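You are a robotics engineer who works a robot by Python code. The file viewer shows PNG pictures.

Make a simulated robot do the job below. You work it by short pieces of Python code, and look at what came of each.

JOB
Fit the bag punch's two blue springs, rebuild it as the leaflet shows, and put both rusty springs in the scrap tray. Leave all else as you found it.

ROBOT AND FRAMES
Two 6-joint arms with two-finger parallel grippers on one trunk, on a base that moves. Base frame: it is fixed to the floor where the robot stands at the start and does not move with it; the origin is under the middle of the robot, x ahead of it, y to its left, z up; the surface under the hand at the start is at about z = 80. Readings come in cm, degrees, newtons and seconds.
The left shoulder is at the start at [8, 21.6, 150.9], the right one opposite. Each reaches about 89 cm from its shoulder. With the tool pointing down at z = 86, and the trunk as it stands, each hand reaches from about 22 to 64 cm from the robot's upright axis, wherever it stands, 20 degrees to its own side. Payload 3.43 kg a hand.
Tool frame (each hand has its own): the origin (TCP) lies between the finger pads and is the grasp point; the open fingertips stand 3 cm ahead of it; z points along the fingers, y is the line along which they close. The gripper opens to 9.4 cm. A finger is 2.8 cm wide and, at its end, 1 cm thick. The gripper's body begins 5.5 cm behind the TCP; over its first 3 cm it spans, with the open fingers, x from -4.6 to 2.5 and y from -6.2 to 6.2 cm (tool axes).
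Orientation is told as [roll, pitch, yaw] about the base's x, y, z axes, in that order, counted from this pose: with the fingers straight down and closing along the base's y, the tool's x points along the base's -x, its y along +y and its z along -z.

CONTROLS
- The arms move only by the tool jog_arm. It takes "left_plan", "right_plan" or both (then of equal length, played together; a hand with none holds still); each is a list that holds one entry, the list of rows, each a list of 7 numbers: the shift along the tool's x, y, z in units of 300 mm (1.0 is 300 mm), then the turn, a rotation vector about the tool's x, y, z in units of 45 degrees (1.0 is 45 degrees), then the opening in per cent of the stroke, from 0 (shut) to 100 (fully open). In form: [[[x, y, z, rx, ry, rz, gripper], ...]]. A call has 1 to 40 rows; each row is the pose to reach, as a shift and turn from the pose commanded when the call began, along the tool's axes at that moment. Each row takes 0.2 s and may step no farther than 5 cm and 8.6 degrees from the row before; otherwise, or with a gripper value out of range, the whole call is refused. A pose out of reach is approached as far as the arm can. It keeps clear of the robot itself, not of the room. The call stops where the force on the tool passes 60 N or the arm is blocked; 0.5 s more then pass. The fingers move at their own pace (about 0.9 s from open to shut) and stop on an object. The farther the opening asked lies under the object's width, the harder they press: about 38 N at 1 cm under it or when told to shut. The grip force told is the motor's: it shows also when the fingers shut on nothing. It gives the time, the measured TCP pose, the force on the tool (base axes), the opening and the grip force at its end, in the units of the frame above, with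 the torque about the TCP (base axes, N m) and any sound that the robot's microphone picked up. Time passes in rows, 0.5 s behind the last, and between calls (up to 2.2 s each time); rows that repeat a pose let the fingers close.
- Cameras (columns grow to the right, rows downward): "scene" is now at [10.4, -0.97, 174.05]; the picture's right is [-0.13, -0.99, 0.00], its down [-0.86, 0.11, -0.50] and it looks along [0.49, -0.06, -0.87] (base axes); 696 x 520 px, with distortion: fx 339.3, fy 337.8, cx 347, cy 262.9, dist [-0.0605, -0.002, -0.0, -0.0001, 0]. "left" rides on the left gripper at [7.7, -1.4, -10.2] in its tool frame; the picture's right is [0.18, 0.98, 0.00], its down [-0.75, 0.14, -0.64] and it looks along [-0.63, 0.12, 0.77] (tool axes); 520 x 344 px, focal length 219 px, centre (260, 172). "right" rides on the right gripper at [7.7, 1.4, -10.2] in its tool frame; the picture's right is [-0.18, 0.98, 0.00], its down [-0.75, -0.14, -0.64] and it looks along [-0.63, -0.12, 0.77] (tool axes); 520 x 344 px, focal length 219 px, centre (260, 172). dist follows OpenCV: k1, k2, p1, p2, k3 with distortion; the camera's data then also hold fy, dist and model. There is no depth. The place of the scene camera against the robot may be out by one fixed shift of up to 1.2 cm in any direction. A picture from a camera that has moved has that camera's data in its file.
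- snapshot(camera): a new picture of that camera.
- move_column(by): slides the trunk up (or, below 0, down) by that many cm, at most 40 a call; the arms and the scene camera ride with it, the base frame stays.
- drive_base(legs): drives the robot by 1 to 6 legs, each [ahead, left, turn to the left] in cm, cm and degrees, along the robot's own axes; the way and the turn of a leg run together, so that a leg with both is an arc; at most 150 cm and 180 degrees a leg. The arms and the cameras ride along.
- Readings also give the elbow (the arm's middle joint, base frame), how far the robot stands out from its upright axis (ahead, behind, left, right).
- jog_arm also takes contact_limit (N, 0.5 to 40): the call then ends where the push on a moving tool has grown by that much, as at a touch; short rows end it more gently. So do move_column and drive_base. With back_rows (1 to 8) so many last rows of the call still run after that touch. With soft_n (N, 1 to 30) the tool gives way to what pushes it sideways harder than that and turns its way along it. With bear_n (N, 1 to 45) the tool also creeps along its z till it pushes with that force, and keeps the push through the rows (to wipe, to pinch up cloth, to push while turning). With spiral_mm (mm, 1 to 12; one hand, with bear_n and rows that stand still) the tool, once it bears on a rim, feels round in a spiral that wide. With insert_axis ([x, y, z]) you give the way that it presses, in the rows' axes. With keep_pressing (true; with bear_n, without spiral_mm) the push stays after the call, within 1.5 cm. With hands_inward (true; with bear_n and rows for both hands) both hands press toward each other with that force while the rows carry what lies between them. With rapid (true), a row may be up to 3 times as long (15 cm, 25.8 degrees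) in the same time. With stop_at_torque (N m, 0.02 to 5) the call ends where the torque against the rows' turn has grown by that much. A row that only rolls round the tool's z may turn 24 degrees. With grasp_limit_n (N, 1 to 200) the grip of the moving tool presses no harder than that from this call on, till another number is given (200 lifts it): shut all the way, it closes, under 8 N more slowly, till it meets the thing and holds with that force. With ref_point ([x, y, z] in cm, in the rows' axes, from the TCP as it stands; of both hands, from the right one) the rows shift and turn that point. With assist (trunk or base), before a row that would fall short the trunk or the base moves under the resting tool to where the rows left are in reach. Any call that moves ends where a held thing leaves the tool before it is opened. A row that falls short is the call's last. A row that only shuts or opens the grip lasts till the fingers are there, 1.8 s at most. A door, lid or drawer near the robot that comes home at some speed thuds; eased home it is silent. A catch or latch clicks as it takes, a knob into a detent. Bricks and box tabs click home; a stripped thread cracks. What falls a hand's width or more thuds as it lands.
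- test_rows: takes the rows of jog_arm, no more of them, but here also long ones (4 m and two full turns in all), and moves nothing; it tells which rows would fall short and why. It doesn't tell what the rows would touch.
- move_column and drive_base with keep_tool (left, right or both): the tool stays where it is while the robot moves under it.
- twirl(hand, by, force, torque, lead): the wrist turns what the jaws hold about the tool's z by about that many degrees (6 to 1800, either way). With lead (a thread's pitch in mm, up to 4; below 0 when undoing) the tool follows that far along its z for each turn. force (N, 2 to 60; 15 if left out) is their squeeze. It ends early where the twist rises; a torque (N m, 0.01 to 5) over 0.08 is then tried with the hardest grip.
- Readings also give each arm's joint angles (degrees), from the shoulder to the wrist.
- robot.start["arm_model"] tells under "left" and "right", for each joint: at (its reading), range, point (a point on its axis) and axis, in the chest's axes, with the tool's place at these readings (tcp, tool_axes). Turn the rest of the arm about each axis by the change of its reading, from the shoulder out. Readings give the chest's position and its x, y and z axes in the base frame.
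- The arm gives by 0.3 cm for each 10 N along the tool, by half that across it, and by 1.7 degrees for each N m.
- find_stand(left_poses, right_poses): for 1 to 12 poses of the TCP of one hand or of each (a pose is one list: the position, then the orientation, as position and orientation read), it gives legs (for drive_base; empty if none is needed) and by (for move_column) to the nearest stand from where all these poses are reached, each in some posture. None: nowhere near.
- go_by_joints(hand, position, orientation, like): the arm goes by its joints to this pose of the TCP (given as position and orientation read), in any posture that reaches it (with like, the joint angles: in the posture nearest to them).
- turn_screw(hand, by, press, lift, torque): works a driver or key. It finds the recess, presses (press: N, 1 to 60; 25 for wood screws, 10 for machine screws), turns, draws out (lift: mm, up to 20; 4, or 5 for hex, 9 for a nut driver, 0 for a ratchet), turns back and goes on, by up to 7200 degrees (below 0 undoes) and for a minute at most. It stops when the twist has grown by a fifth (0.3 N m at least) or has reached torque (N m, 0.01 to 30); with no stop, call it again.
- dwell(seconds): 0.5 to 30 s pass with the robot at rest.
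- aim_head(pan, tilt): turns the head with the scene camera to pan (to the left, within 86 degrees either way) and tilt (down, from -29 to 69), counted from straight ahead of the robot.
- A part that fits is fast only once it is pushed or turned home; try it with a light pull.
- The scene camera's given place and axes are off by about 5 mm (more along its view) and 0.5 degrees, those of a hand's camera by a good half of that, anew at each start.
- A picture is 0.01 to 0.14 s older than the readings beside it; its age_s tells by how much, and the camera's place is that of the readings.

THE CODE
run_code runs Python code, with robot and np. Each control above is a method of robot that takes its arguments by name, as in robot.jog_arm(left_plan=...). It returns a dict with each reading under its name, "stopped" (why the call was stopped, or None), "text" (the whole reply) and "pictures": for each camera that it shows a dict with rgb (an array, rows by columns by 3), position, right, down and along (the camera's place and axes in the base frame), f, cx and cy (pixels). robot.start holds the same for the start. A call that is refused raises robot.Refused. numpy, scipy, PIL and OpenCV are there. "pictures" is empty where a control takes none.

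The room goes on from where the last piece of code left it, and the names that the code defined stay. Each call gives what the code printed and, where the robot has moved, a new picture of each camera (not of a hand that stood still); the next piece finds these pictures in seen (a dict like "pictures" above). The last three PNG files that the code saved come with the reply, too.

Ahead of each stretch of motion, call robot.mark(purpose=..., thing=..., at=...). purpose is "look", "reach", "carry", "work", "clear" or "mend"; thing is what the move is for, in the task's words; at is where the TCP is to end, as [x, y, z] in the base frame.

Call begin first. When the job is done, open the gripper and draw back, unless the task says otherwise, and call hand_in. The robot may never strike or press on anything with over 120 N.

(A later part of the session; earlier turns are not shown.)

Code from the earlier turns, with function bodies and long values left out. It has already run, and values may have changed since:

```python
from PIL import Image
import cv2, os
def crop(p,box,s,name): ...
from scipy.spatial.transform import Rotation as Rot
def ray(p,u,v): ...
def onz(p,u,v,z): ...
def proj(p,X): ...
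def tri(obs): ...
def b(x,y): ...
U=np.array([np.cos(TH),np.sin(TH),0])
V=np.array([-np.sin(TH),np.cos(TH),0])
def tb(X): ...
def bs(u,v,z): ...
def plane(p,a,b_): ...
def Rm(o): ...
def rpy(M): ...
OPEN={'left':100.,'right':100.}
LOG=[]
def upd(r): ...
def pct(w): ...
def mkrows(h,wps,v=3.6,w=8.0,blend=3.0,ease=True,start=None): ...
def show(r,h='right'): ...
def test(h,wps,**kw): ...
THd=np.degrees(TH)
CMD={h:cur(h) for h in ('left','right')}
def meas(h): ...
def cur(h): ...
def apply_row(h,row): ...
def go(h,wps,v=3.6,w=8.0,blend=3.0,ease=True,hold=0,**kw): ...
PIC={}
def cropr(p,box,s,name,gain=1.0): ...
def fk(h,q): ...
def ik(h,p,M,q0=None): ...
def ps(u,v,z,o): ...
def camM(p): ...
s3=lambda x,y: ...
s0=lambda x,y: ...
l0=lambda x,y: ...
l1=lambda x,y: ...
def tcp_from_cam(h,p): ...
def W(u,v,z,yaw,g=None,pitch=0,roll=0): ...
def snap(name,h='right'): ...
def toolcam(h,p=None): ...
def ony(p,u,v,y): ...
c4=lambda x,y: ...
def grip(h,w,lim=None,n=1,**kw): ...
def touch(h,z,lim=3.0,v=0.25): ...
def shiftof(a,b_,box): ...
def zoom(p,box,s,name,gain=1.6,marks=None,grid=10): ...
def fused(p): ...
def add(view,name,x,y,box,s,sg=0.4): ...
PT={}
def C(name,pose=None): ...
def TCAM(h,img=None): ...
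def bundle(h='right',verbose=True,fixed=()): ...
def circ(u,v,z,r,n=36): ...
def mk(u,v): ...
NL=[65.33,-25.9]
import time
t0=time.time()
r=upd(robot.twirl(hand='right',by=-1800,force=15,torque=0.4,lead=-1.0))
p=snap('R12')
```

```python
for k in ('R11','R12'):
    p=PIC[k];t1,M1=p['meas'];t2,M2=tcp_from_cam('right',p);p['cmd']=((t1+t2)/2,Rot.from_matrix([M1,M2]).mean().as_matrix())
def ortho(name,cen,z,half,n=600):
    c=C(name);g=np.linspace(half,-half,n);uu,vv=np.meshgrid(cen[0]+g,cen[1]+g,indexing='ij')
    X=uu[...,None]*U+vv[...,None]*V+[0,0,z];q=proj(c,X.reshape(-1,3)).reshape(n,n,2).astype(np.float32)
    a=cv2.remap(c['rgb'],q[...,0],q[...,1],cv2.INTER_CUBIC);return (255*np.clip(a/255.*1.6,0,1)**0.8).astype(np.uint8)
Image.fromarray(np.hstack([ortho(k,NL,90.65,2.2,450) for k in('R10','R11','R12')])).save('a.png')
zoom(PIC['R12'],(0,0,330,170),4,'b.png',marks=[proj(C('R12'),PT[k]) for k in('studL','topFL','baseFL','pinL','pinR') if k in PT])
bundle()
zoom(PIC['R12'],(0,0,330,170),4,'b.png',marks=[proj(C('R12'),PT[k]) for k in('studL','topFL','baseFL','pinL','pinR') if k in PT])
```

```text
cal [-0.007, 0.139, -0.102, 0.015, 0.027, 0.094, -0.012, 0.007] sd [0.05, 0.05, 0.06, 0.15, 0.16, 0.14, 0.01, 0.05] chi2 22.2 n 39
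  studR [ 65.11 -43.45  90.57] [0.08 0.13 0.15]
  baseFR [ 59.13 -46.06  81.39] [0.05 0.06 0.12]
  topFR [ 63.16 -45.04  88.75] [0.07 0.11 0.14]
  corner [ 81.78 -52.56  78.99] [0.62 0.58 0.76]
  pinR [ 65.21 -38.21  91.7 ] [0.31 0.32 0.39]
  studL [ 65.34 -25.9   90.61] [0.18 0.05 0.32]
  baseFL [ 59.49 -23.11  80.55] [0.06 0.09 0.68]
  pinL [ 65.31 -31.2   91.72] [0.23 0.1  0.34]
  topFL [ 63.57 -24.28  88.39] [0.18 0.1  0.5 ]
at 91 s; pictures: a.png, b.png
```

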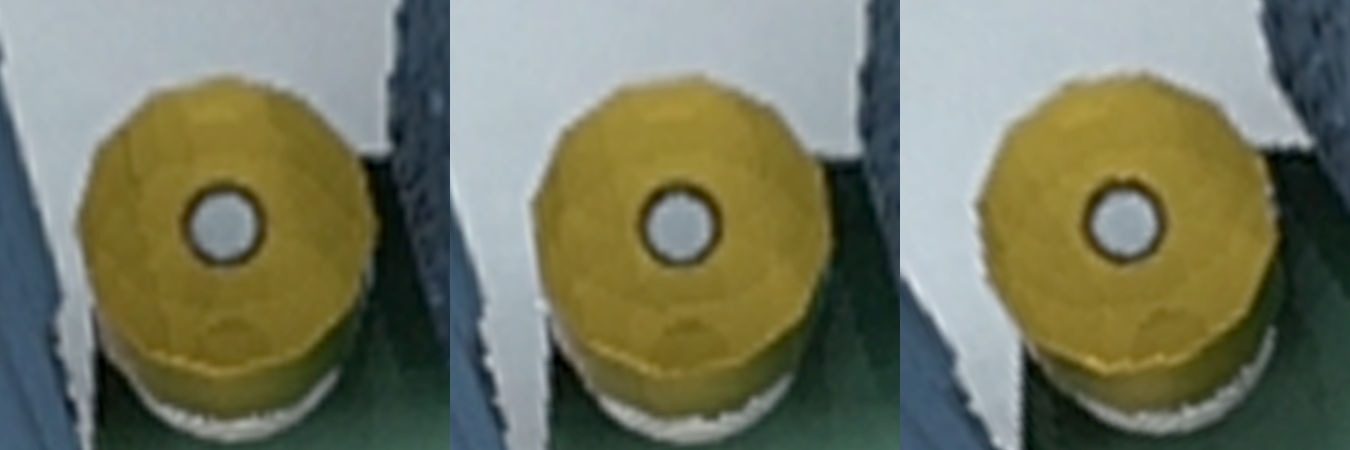

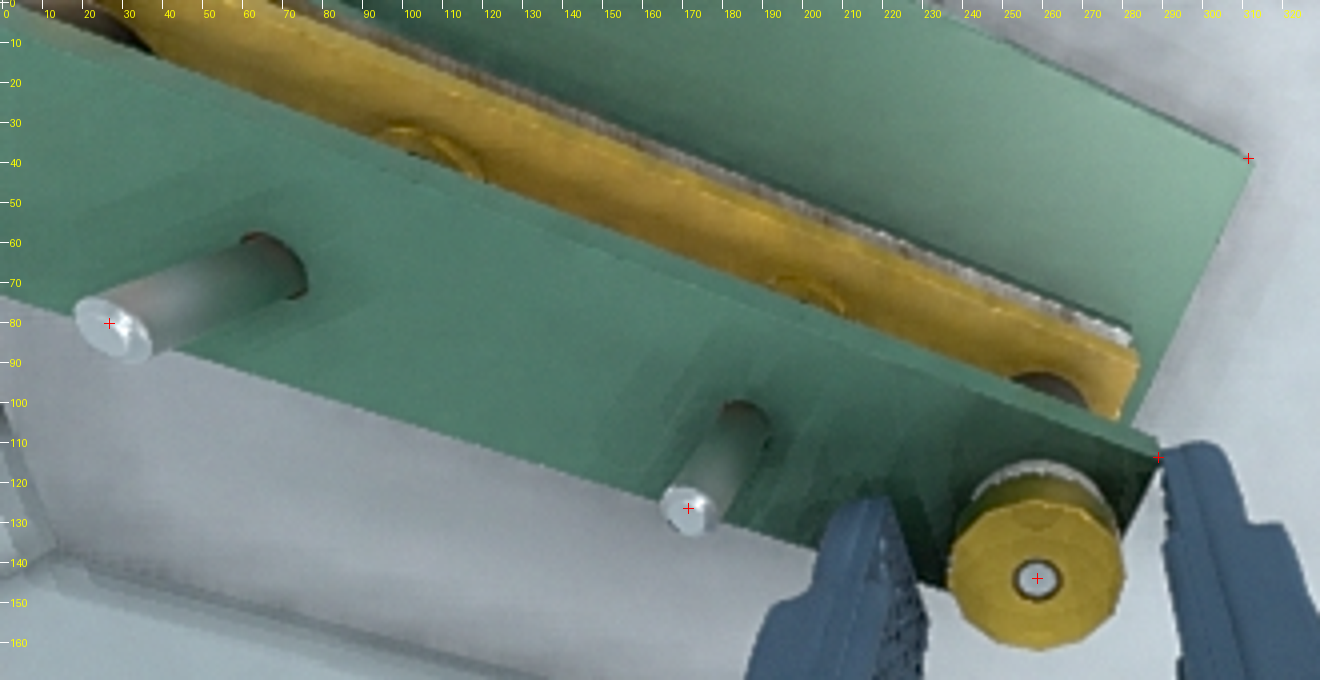

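```python
CMD['right']=(bs(*NL,92.70),Rm([0,0,45.4]));OPEN['right']=pct(4.5)
robot.mark(purpose='work',thing='left thumb nut',at=list(bs(*NL,92.7)))
r=grip('right',0,200)
rows=[[0,0,-0.1*(3*i)/360/30,0,0,-3*i/45,0] for i in range(1,11)]
r=upd(robot.jog_arm(right_plan=[rows],stop_at_torque=0.7));LOG.append(r);show(r)
if r['stopped'] is None: apply_row('right',rows[-1])
p=snap('R13');zoom(p,(190,70,330,190),8,'a.png')
```

```text
stopped: None | t 91.9 | pos [69.63, -9.01, 92.58] tb [ 65.25 -25.93  92.58] ori [0.1, 0.1, 45.5] F [1.4, 0.0, 0.8] T [0.15, 0.06, -0.01] w 2.7 ff 38.4 j [-11.0, 24.6, 0.0, 75.2, 0.1, -99.9, -20.1] chest [11.21, -11.54, 142.83]
   > right joints allow a turn about the tool's z of: [190.0, -150.0]
stopped: stopped in row 3 (right hand): the torque grew by the amount asked; the commanded pose is now the measured one | t 92.8 | pos [69.78, -9.05, 92.71] tb [ 65.38 -26.01  92.71] ori [0.1, 0.1, 46.9] F [-1.0, -0.1, 1.9] T [-0.17, -0.34, -0.06] w 2.7 ff 37.4 j [-11.0, 24.5, 0.0, 75.2, 0.0, -99.8, -21.7] chest [11.17, -11.59, 142.87]
   > right joints allow a turn about the tool's z of: [190.0, -150.0]
   > stopped in row 3 (right hand): the torque grew by the amount asked; the commanded pose is now the measured one
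R13 cam-derived minus cmd [-0.23 -0.1   0.03] [-0.01  0.12  1.52]
at 93 s; pictures: scene, right, a.png
```

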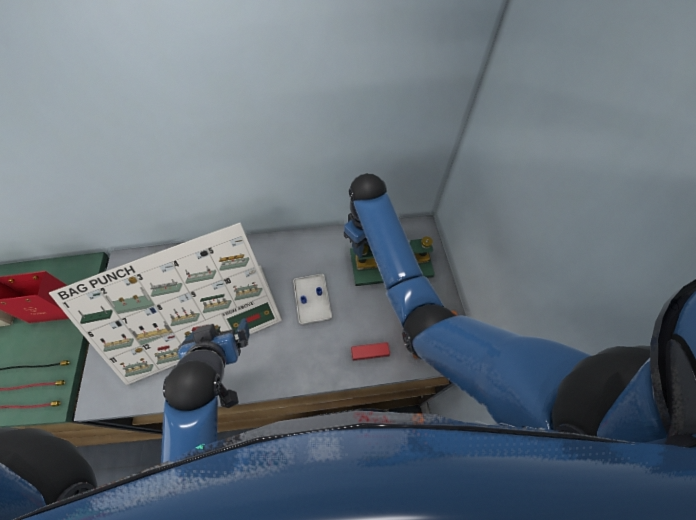

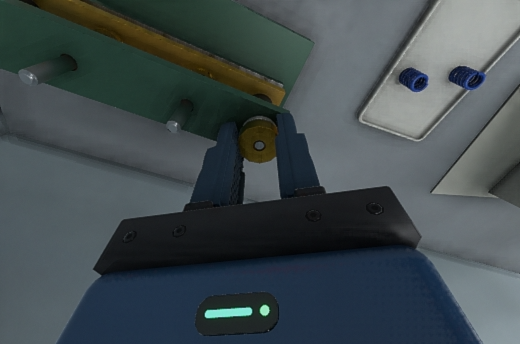

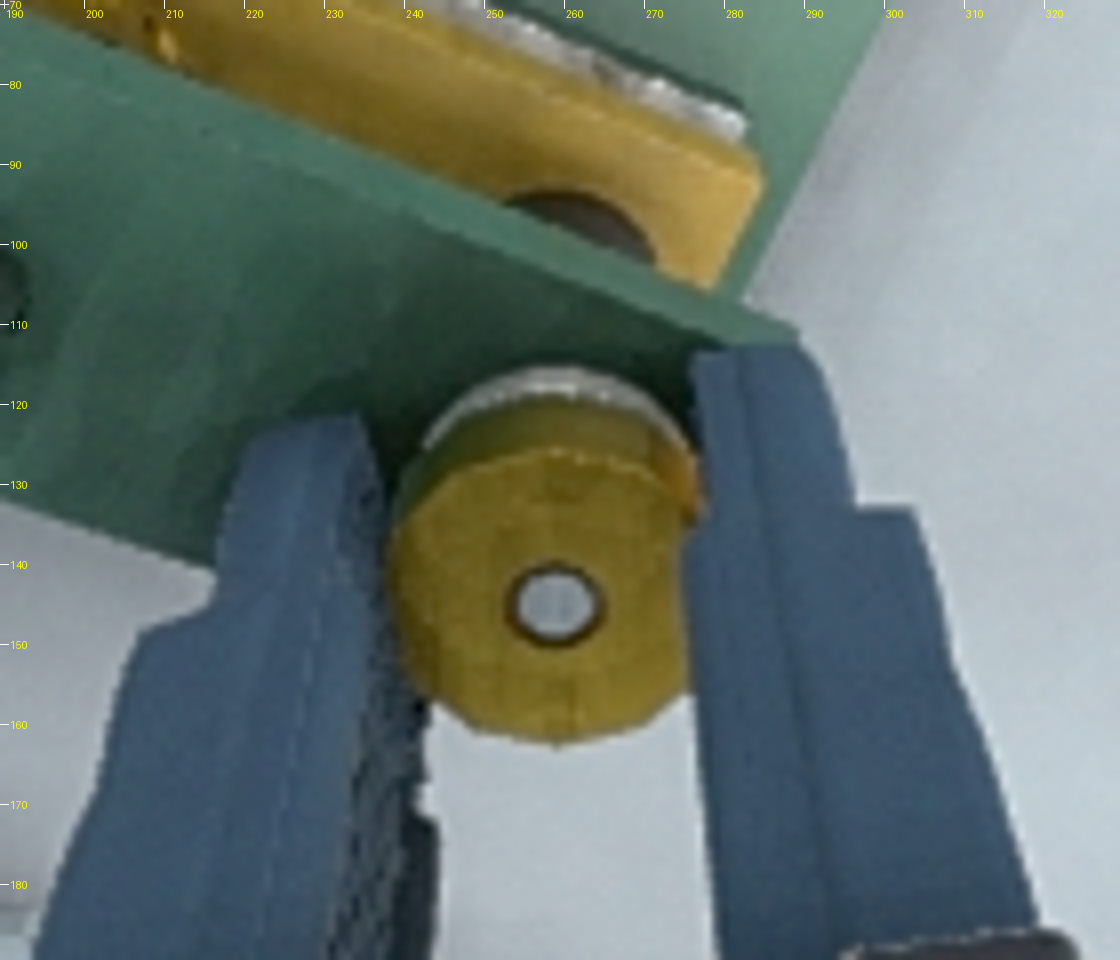

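```python
CMD['right']=(bs(*NL,92.72),Rm([0.05,0.1,46.9]));OPEN['right']=0
robot.mark(purpose='mend',thing='left thumb nut',at=list(bs(*NL,93.0)))
rows=[[0,0,-0.1*i/30,0,0,0,0] for i in range(1,5)]
r=upd(robot.jog_arm(right_plan=[rows],contact_limit=4));LOG.append(r);show(r)
p=snap('R14');zoom(p,(190,70,330,190),8,'a.png')
```

```text
stopped: stopped in row 3 (right hand): the force on the tool changed by as much as was asked; the commanded pose now lies on the row's line, as far along as the tool got | t 94.0 | pos [69.78, -9.05, 92.71] tb [ 65.38 -26.01  92.71] ori [0.1, 0.0, 46.6] F [-1.9, -0.4, -0.9] T [0.05, -0.11, -0.05] w 2.71 ff 38.1 j [-11.0, 24.4, 0.0, 75.4, 0.1, -99.9, -21.5] chest [11.21, -11.56, 142.87]
   > right joints allow a turn about the tool's z of: [190.0, -150.0]
   > stopped in row 3 (right hand): the force on the tool changed by as much as was asked; the commanded pose now lies on the row's line, as far along as the tool got
R14 cam-derived minus cmd [-0.25 -0.11 -0.13] [-0.03  0.07 -0.2 ]
at 94 s; pictures: scene, a.png
```

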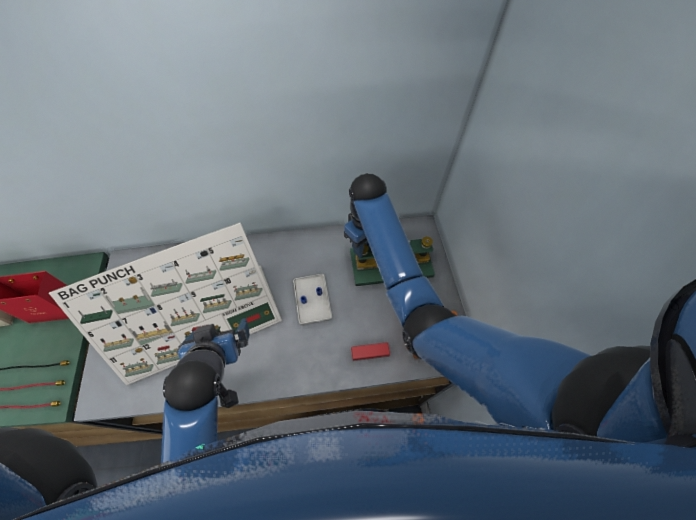

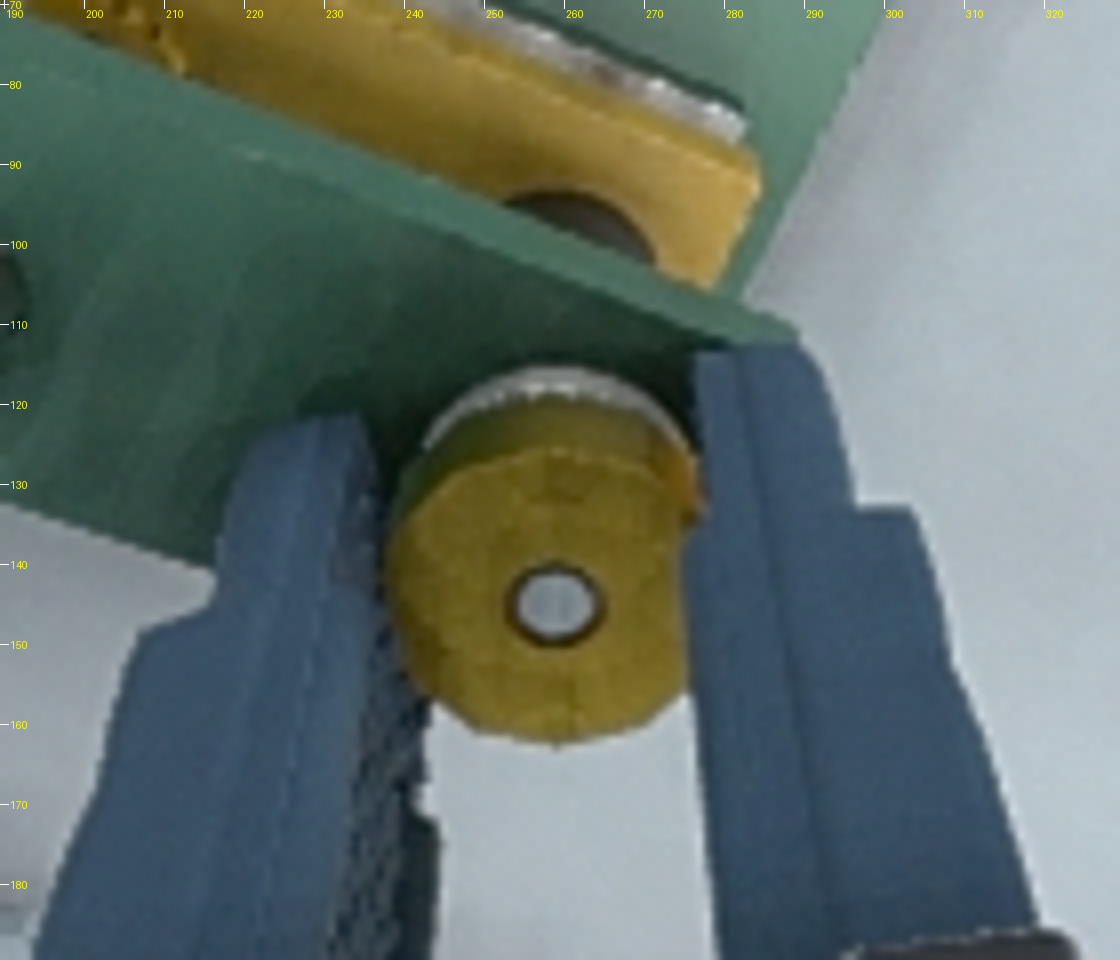

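```python
rows=[[0,0,0,0,0,2*i/45,0] for i in range(1,9)]
r=upd(robot.jog_arm(right_plan=[rows],stop_at_torque=0.25));LOG.append(r);show(r)
p=snap('R15');zoom(p,(190,70,330,190),8,'a.png')
```

```text
stopped: stopped in row 3 (right hand): the torque grew by the amount asked; the commanded pose is now the measured one | t 94.9 | pos [69.81, -9.01, 92.72] tb [ 65.42 -25.97  92.72] ori [0.0, 0.2, 45.0] F [-0.4, -0.7, 0.7] T [0.17, 0.14, -0.35] w 2.67 ff 38.1 j [-11.0, 24.5, 0.0, 75.2, 0.1, -99.8, -19.8] chest [11.17, -11.55, 142.87]
   > right joints allow a turn about the tool's z of: [190.0, -150.0]
   > stopped in row 3 (right hand): the torque grew by the amount asked; the commanded pose is now the measured one
R15 cam-derived minus cmd [-0.19  0.01 -0.03] [ 0.02  0.15 -1.97]
at 95 s; pictures: scene, a.png
```

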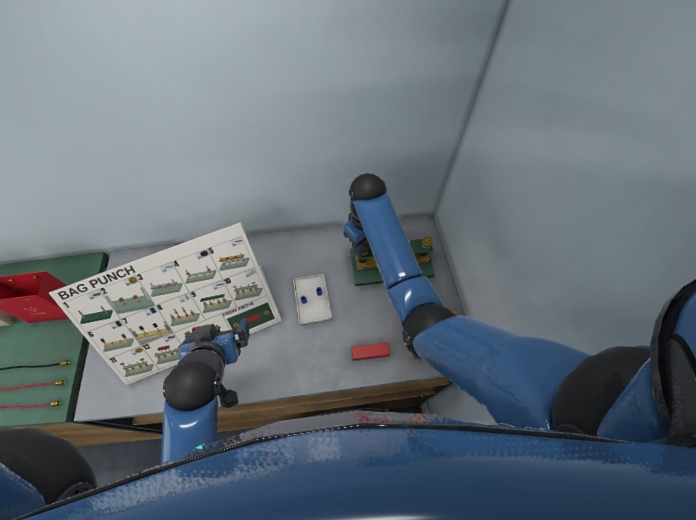

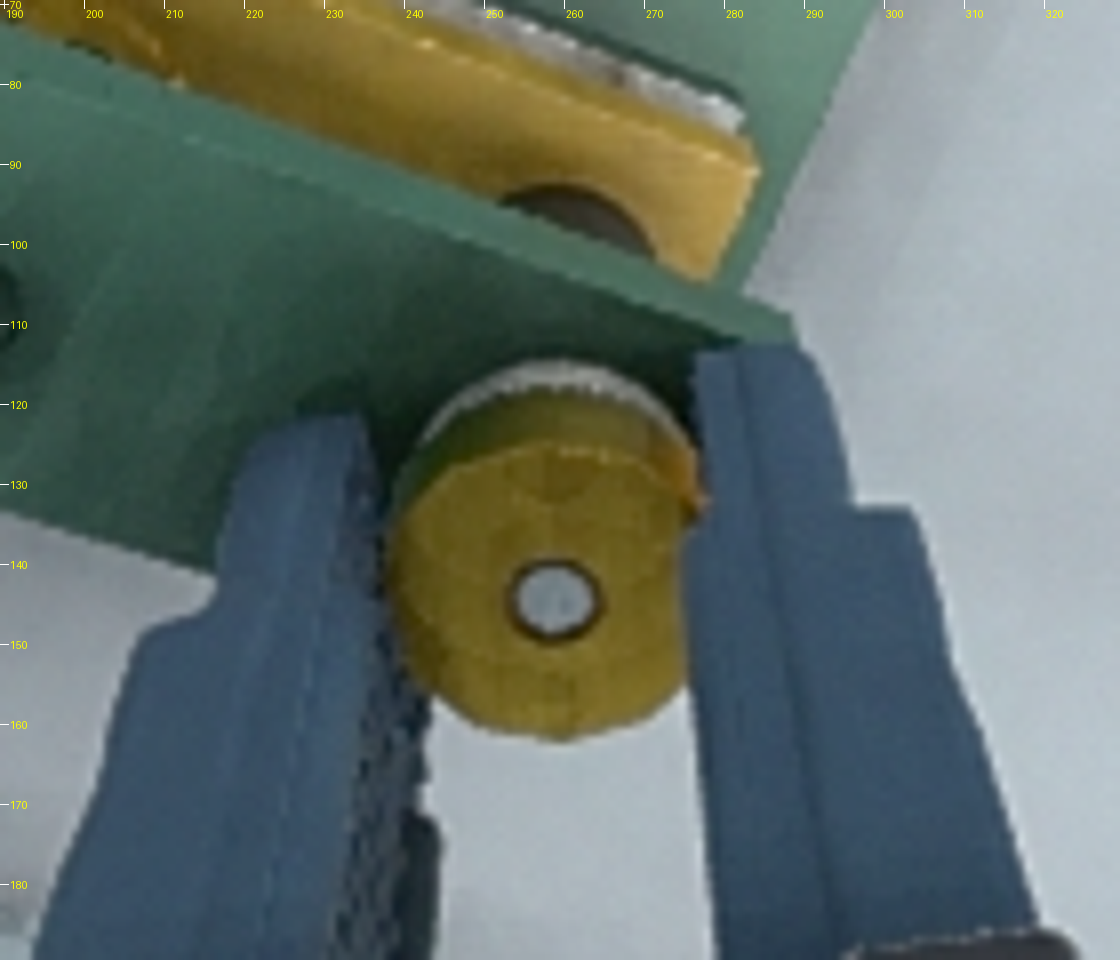

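```python
def rigid(a,b_,mask):
    g=lambda p:cv2.cvtColor(p['rgb'],cv2.COLOR_RGB2GRAY).astype(np.float32)
    wm=np.eye(2,3,dtype=np.float32)
    _,wm=cv2.findTransformECC(g(a),g(b_),wm,cv2.MOTION_AFFINE,(3,200,1e-7),mask,3);return wm
for a,b_ in [('R12','R13'),('R13','R15'),('R12','R15')]:
    print(a,b_,'pinR',shiftof(PIC[a],PIC[b_],(10,55,85,98)),'pinL',shiftof(PIC[a],PIC[b_],(158,95,198,138)),'stud',shiftof(PIC[a],PIC[b_],(250,136,268,153)),'spring',shiftof(PIC[a],PIC[b_],(392,55,440,100)))
r=upd(robot.dwell(seconds=1.0));show(r);print(r['text'])
def corners(name,z=90.65,cen=None):
    im=ortho(name,cen or NL,z,2.0,400).astype(float);y=(im[...,0]-im[...,2]);return im,y
cropr(PIC['L3'],(450,0,520,120),12,'a.png',1.3)
crop(PIC['S3'],(85,330,190,390),12,'b.png')
```

```text
R12 R13 pinR [-0.02 -4.7 ] pinL [ 0.9  -1.01] stud [0.16 0.66] spring [-1.73  5.03]
R13 R15 pinR [1.17 6.73] pinL [-0.37  1.62] stud [-0.19 -0.61] spring [ 1.78 -6.08]
R12 R15 pinR [1.17 1.98] pinL [0.5  0.62] stud [-0.    0.08] spring [ 0.04 -1.04]
stopped: None | t 95.9 | pos [69.81, -9.01, 92.71] tb [ 65.42 -25.97  92.71] ori [0.0, 0.0, 45.3] F [0.9, -0.5, 0.8] T [-0.15, -0.02, -0.28] w 2.67 ff 38.3 j [-11.0, 24.5, 0.0, 75.2, 0.1, -99.8, -20.0] chest [11.19, -11.56, 142.87]
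time_s: 95.9
left_position: [39.1, 18.36, 99.95]
left_orientation: [0.2, -40.1, 21.9]
left_ft_force: [-0.4, 0.3, -0.1]
left_mean force: [0.19, 0.02, -0.31]
left_torque: [-0.02, 0.0, 0.01]
left_grip_width: 9.37
left_finger_force: 0.0
left_joint angles: [-5.0, -35.7, 0.0, 140.3, -9.1, -65.5, 13.5]
left_elbow: [-4.32, 8.47, 111.3]
right_position: [69.81, -9.01, 92.71]
right_orientation: [0.0, 0.0, 45.3]
right_ft_force: [0.9, -0.5, 0.8]
right_mean force: [-0.15, 0.54, 0.86]
right_torque: [-0.15, -0.02, -0.28]
right_grip_width: 2.67
right_finger_force: 38.3
right_joint angles: [-11.0, 24.5, 0.0, 75.2, 0.1, -99.8, -20.0]
right_elbow: [40.41, -22.61, 111.18]
trunk travel left (down, up): [-76.0, 8.0]
robot x, y, heading: [11.1, -11.48, 14.3]
stands out: [62.2, 40.4, 34.9, 37.4]
chest position: [11.19, -11.56, 142.87]
chest axes: [[0.9693, 0.246, -0.0001], [-0.246, 0.9693, -0.0001], [0.0001, 0.0001, 1.0]]
head pan, tilt: [-7.5, 60.1]
at 96 s; pictures: scene, a.png, b.png
```

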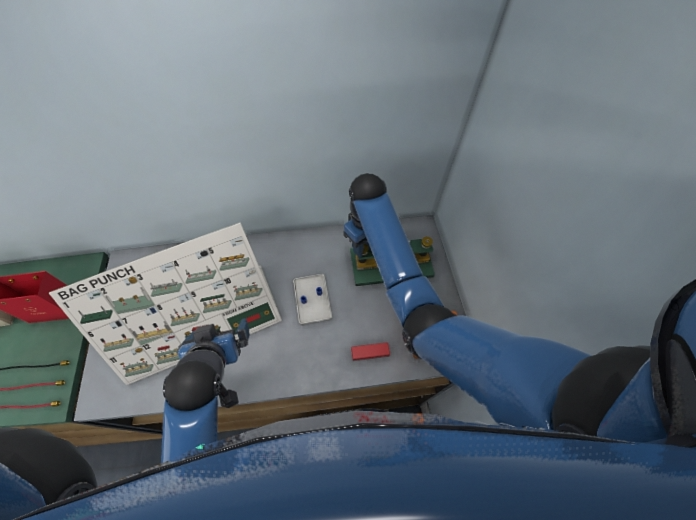

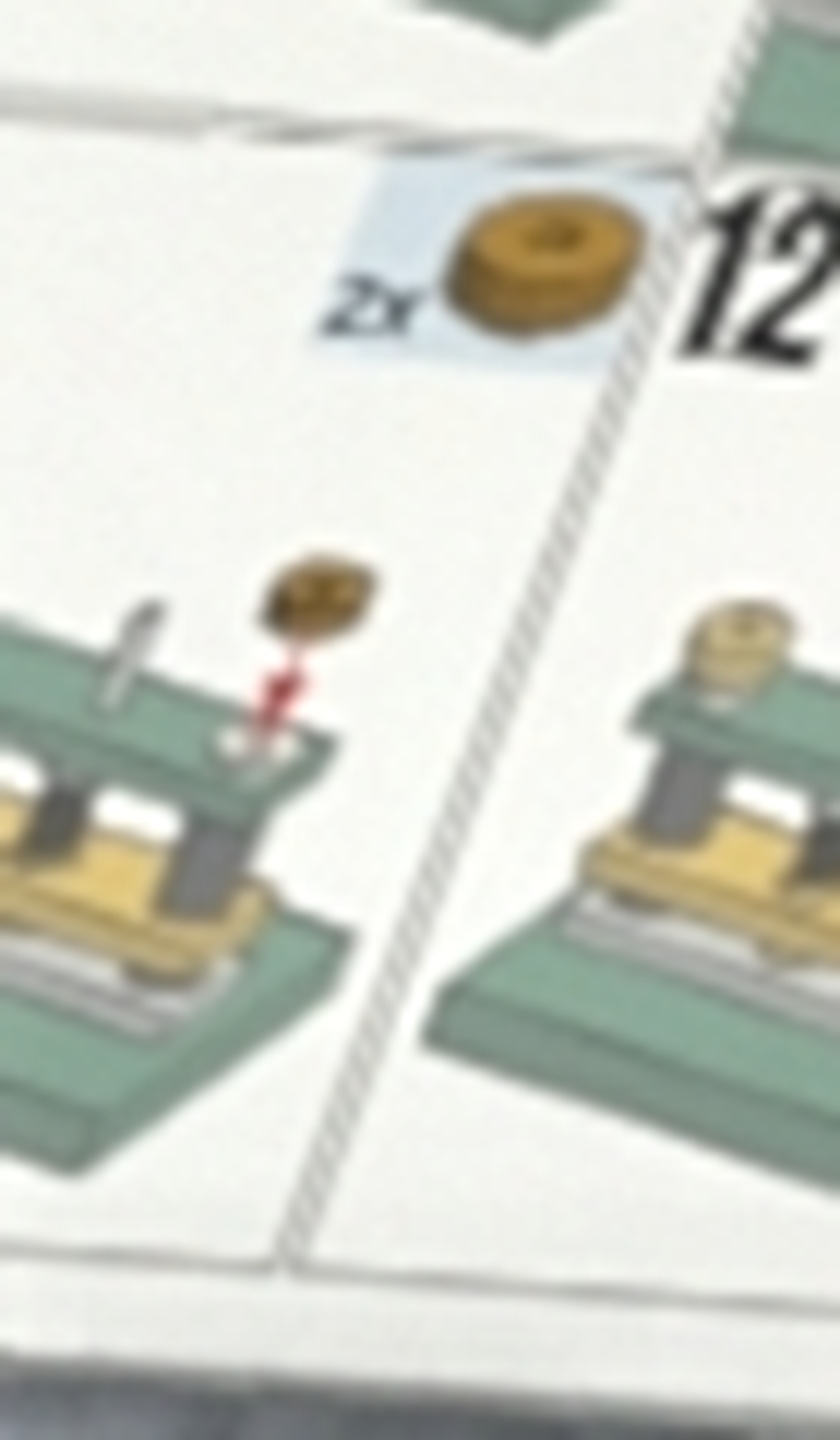

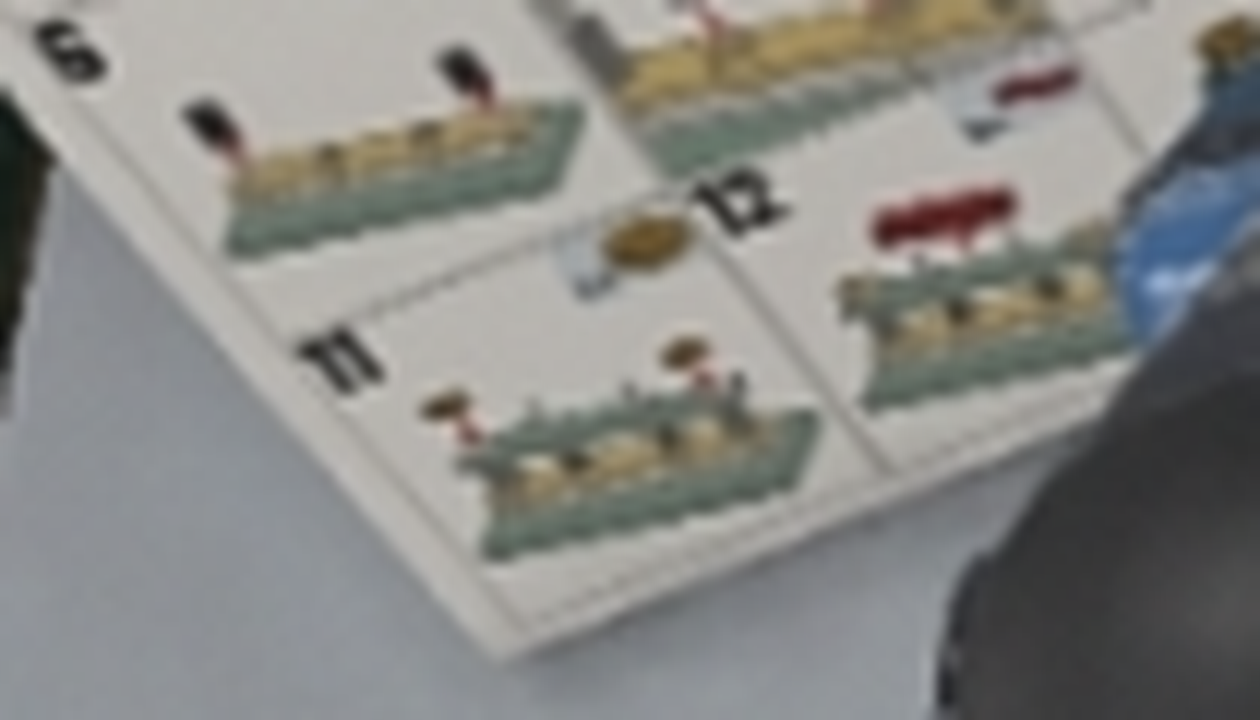

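```python
robot.mark(purpose='work',thing='left thumb nut',at=list(bs(*NL,94.0)))
rows=[[0,0,-0.15*i/30,0,0,0,0] for i in range(1,9)]
r=upd(robot.jog_arm(right_plan=[rows],contact_limit=20));LOG.append(r);show(r)
p=snap('R16');zoom(p,(190,70,330,190),8,'a.png')
```

```text
stopped: stopped in row 8 (right hand): the force on the tool changed by as much as was asked; the commanded pose now lies on the row's line, as far along as the tool got | t 97.9 | pos [69.82, -9.01, 92.72] tb [ 65.43 -25.98  92.72] ori [0.2, 0.2, 45.5] F [-1.6, -0.3, -3.1] T [-0.04, 0.26, -0.11] w 2.67 ff 37.9 j [-11.0, 24.5, 0.0, 75.3, 0.1, -99.9, -20.2] chest [11.24, -11.48, 142.89]
   > right joints allow a turn about the tool's z of: [190.0, -150.0]
   > stopped in row 8 (right hand): the force on the tool changed by as much as was asked; the commanded pose now lies on the row's line, as far along as the tool got
R16 cam-derived minus cmd [-0.09 -0.04 -0.1 ] [ 0.1   0.18 -1.38]
at 98 s; pictures: scene, a.png
```

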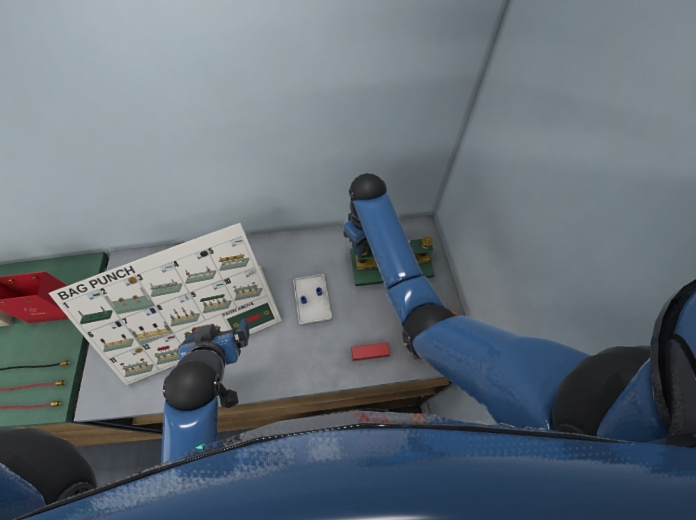

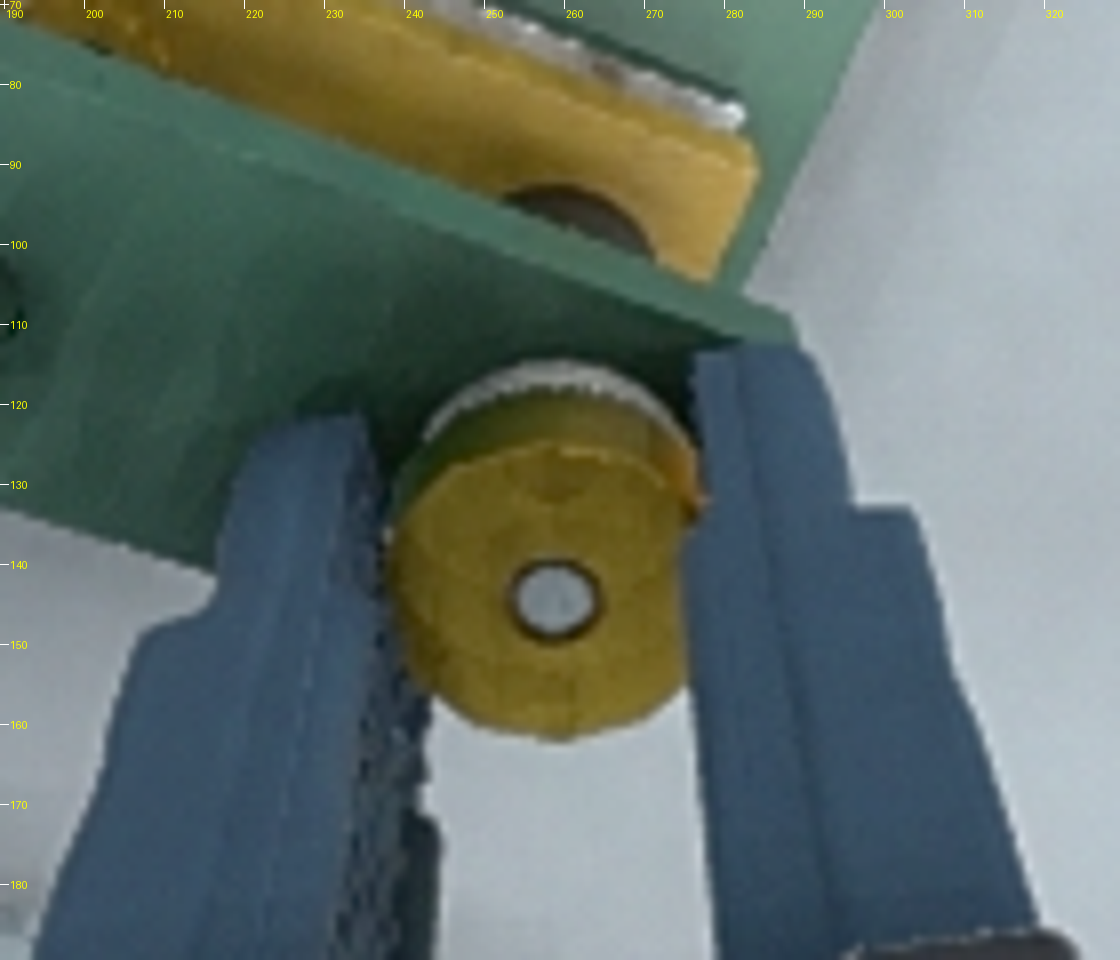

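```python
rows=[[0,0,0,0,0,0,0]]*3+[[0,0,0,0,0,-1.5*i/45,0] for i in range(1,11)]
r=upd(robot.jog_arm(right_plan=[rows],grasp_limit_n=20));LOG.append(r);show(r)
p=snap('R17');zoom(p,(190,70,330,190),8,'a.png')
```

```text
stopped: None | t 101.3 | pos [69.82, -9.02, 92.74] tb [ 65.43 -25.99  92.74] ori [0.3, 0.1, 60.2] F [-0.1, -0.6, -3.8] T [0.03, 0.08, -0.23] w 2.87 ff 21.8 j [-11.0, 24.6, 0.0, 75.2, 0.2, -100.0, -34.9] chest [11.17, -11.5, 142.89]
   > right joints allow a turn about the tool's z of: [200.0, -130.0]
R17 cam-derived minus cmd [-0.15 -0.04 -0.07] [ 0.01  0.23 13.18]
at 101 s; pictures: scene, right, a.png
```

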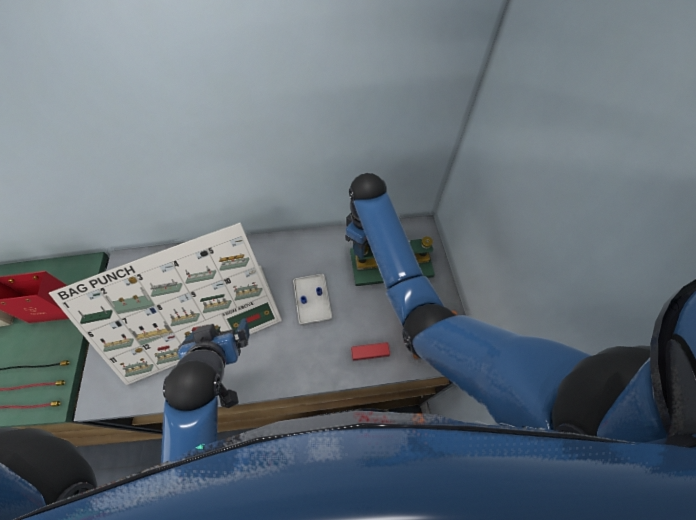

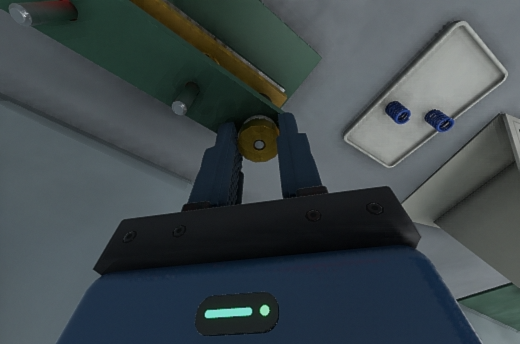

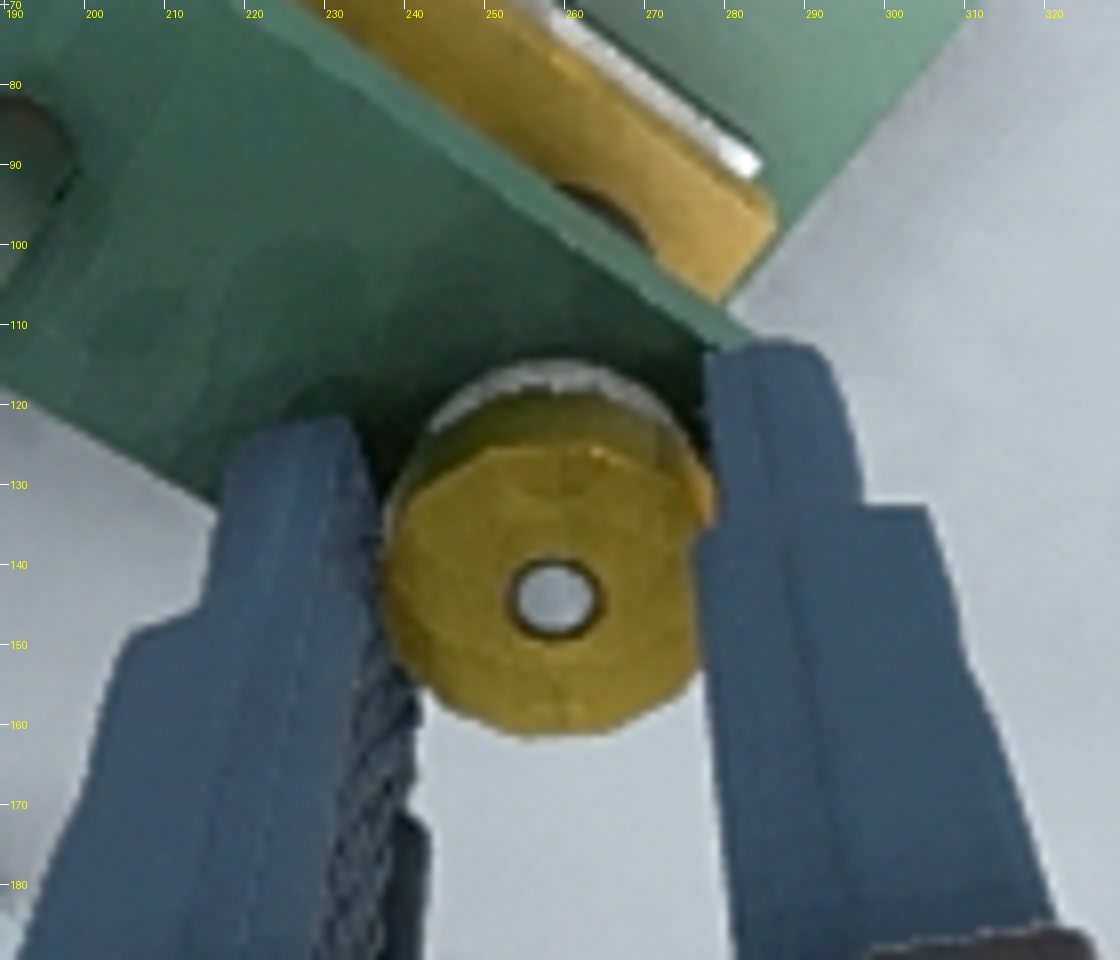

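```python
rows=[[0,0,0,0,0,0,0]]*2+[[0,0,-0.2*i/30,0,0,0,0] for i in range(1,11)]
r=upd(robot.jog_arm(right_plan=[rows],contact_limit=30,grasp_limit_n=200));LOG.append(r);show(r)
p=snap('R18');zoom(p,(190,70,330,190),8,'a.png')
```

```text
stopped: stopped in row 12 (right hand): the held thing left the tool; the commanded pose is now the measured one | t 104.4 | pos [69.91, -8.96, 96.0] tb [ 65.53 -25.95  96.  ] ori [-0.1, -0.4, 60.5] F [0.2, 0.7, -0.1] T [0.01, -0.01, -0.02] w 0.0 ff 29.5 j [-11.0, 25.3, 0.0, 80.0, 0.1, -104.9, -35.4] chest [11.23, -11.59, 142.85]
   > right joints allow a turn about the tool's z of: [200.0, -130.0]
   > stopped in row 12 (right hand): the held thing left the tool; the commanded pose is now the measured one
R18 cam-derived minus cmd [ 0.16 -0.06  3.23] [ 0.36 -0.38 13.71]
at 104 s; pictures: scene, right, a.png
```

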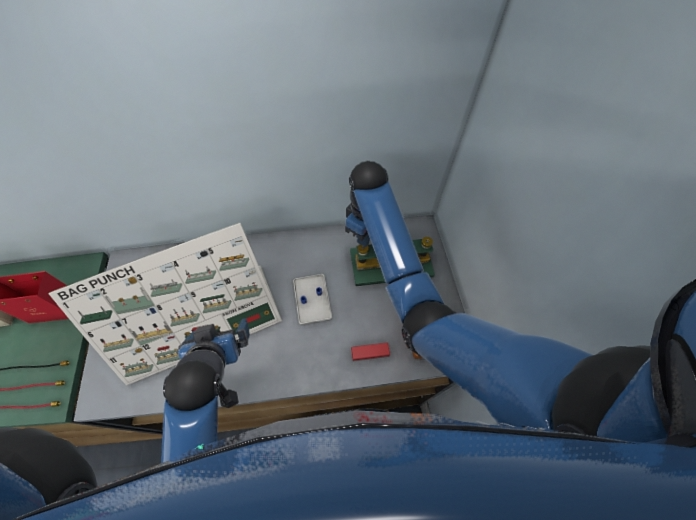

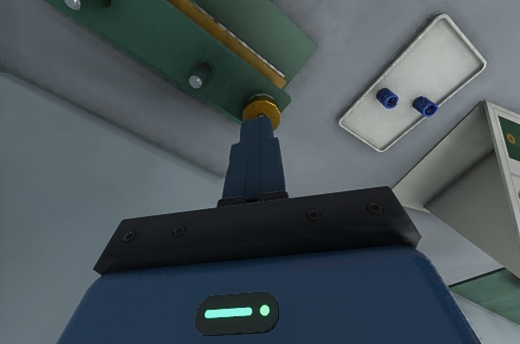

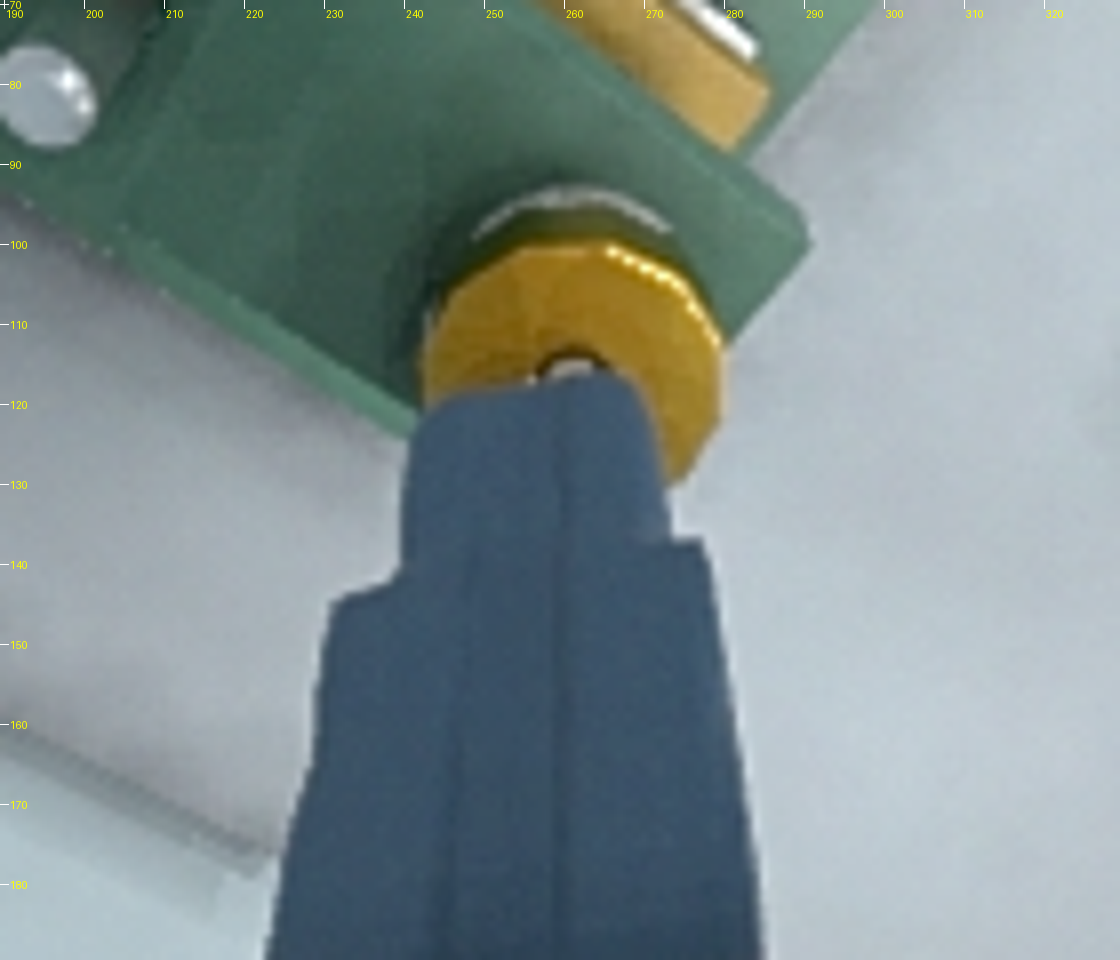

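```python
def fixpose(k):
    p=PIC[k];t1,M1=p['meas'];t2,M2=tcp_from_cam(p['hand'],p);p['cmd']=((t1+t2)/2,Rot.from_matrix([M1,M2]).mean().as_matrix())
for k in ('R13','R14','R15','R16','R17','R18'): fixpose(k)
from scipy.ndimage import map_coordinates,gaussian_filter1d
def nutfit(name,cen,z=90.62,span=(-60,60),r0=1.45):
    """far-side outline of the knob's top: centre shift and corner angle (bench axes, mod 30)"""
    c=C(name);az=np.degrees(np.arctan2(*(np.array(cen)-tb(c['position'])[:2])[::-1]))
    im=c['rgb'].astype(float);y=(im[...,0]-im[...,2])/(im.sum(2)+20)
    A=np.radians(az+np.arange(span[0],span[1],2.));rr=np.arange(r0-.35,r0+.35,.01);out=[]
    for a in A:
        X=np.array([bs(cen[0]+r*np.cos(a),cen[1]+r*np.sin(a),z) for r in rr]);q=proj(c,X)
        s=map_coordinates(im[...,2],[q[:,1],q[:,0]],order=3);g=gaussian_filter1d(s,3,order=1);out.append(rr[np.argmax(g)])
    out=np.array(out);best=[]
    for ph in np.arange(0,30,.25):
        m=1/np.cos(np.radians((np.degrees(A)-ph)%30-15));B=np.c_[m,np.cos(A),np.sin(A)]
        x,*_=np.linalg.lstsq(np.c_[np.ones_like(A),np.cos(A),np.sin(A)],out-r0*m,rcond=None);e=out-r0*m-np.c_[np.ones_like(A),np.cos(A),np.sin(A)]@x;best.append((e.std(),ph))
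    return min(best)
for k,sp in [('R9',(-10,70)),('R10',(-65,65)),('R11',(-65,65)),('R12',(-65,65)),('R13',(-40,40)),('R15',(-40,40)),('R16',(-40,40)),('R17',(-40,40))]: print(k,np.round(nutfit(k,[65.33,-25.9],span=sp),3),'hand',(rpy(PIC[k]['meas'][1])[2]-THd).round(1))
Image.fromarray(np.hstack([ortho(k,NL,90.65,2.2,450) for k in('R16','R17','R18')])).save('a.png')
zoom(PIC['R10'],(0,80,50,160),14,'b.png')
```

```text
R9 [ 0.04 25.75] hand -0.0
R10 [ 0.01 28.5 ] hand 14.7
R11 [ 0.01 20.75] hand 15.2
R12 [ 0.01 22.  ] hand 31.2
R13 [ 0.01 22.75] hand 32.6
R15 [ 0.01 22.75] hand 30.7
R16 [ 0.01 21.5 ] hand 31.2
R17 [ 0.01 22.  ] hand 45.9
at 104 s; pictures: a.png, b.png
```

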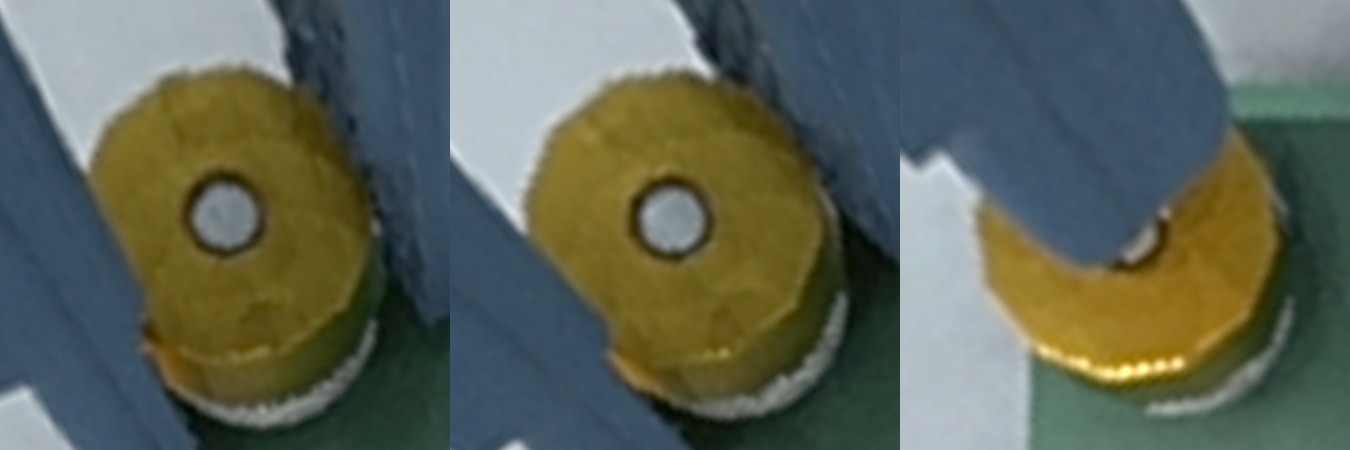

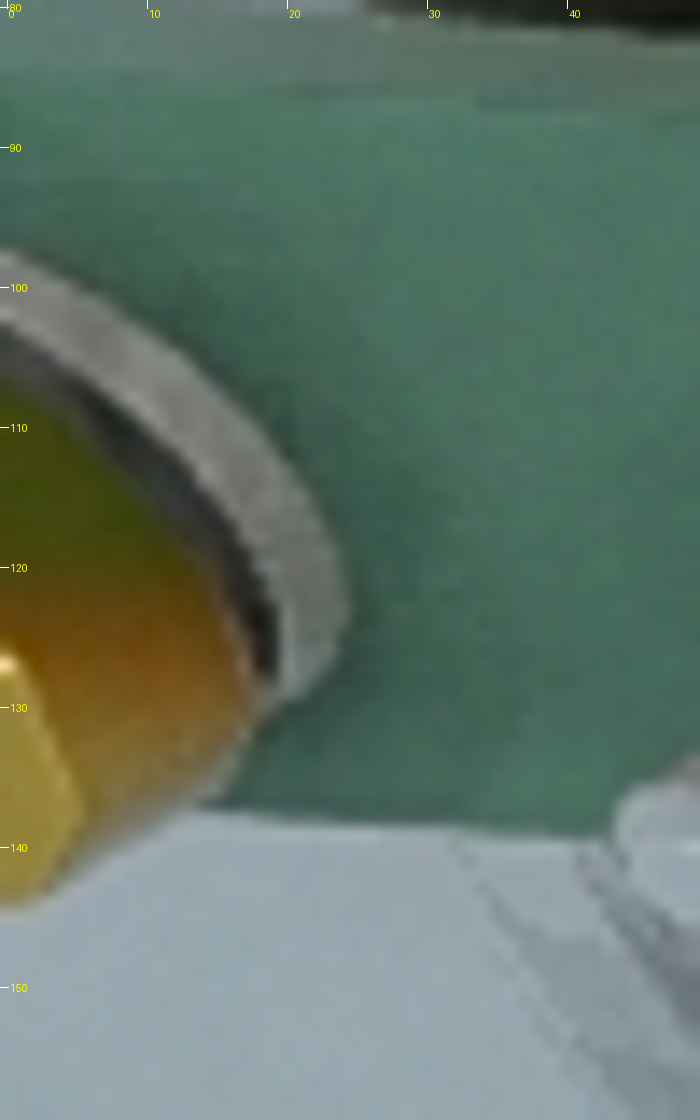

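```python
t1,M1=meas('right');t2,M2=tcp_from_cam('right',PIC['R18'])
CMD['right']=((t1+t2)/2,Rot.from_matrix([M1,M2]).mean().as_matrix());OPEN['right']=0
robot.mark(purpose='mend',thing='left thumb nut',at=list(bs(*NL,92.3)))
r=go('right',[W(*NL,95.2,42,4.2),W(*NL,92.3,37,4.2)],v=0.6,w=2,blend=0.3)
p=snap('R19');zoom(p,(190,70,330,190),8,'a.png')
q=(253,138,265,151)
print(shiftof(PIC['R12'],p,(250,136,268,153)),nutfit('R19',NL,span=(-65,65)))
```

```text
stopped: None | t 106.4 | pos [69.67, -8.77, 92.28] tb [ 65.35 -25.71  92.28] ori [0.0, 0.4, 51.6] F [0.0, -1.3, -0.5] T [0.02, -0.02, -0.03] w 4.18 ff 0.1 j [-11.2, 24.9, 0.0, 73.8, -0.2, -99.1, -26.1] chest [11.06, -11.46, 142.84]
   > right joints allow a turn about the tool's z of: [190.0, -140.0]
   meas-cmd [-0.03  0.19 -0.02] [-0.31  0.25  0.3 ]
R19 cam-derived minus cmd [-0.02  0.06 -0.08] [-0.38  0.35  0.25]
Traceback (most recent call last):
  File "code37", line 8, in <module>
    print(shiftof(PIC['R12'],p,(250,136,268,153)),nutfit('R19',NL,span=(-65,65)))
          ~~~~~~~^^^^^^^^^^^^^^^^^^^^^^^^^^^^^^^^
  File "code20", line 6, in shiftof
    _,wm=cv2.findTransformECC(g(a),g(b_),wm,cv2.MOTION_TRANSLATION,(3,100,1e-6),None,3);return wm[:,2]
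         ~~~~~~~~~~~~~~~~~~~~^^^^^^^^^^^^^^^^^^^^^^^^^^^^^^^^^^^^^^^^^^^^^^^^^^^^^^^^^^
cv2.error: OpenCV(4.12.0) /io/opencv/modules/video/src/ecc.cpp:589: error: (-7:Iterations do not converge) The algorithm stopped before its convergence. The correlation is going to be minimized. Images may be uncorrelated or non-overlapped in function 'findTransformECC'
at 106 s; pictures: scene, right, a.png
```

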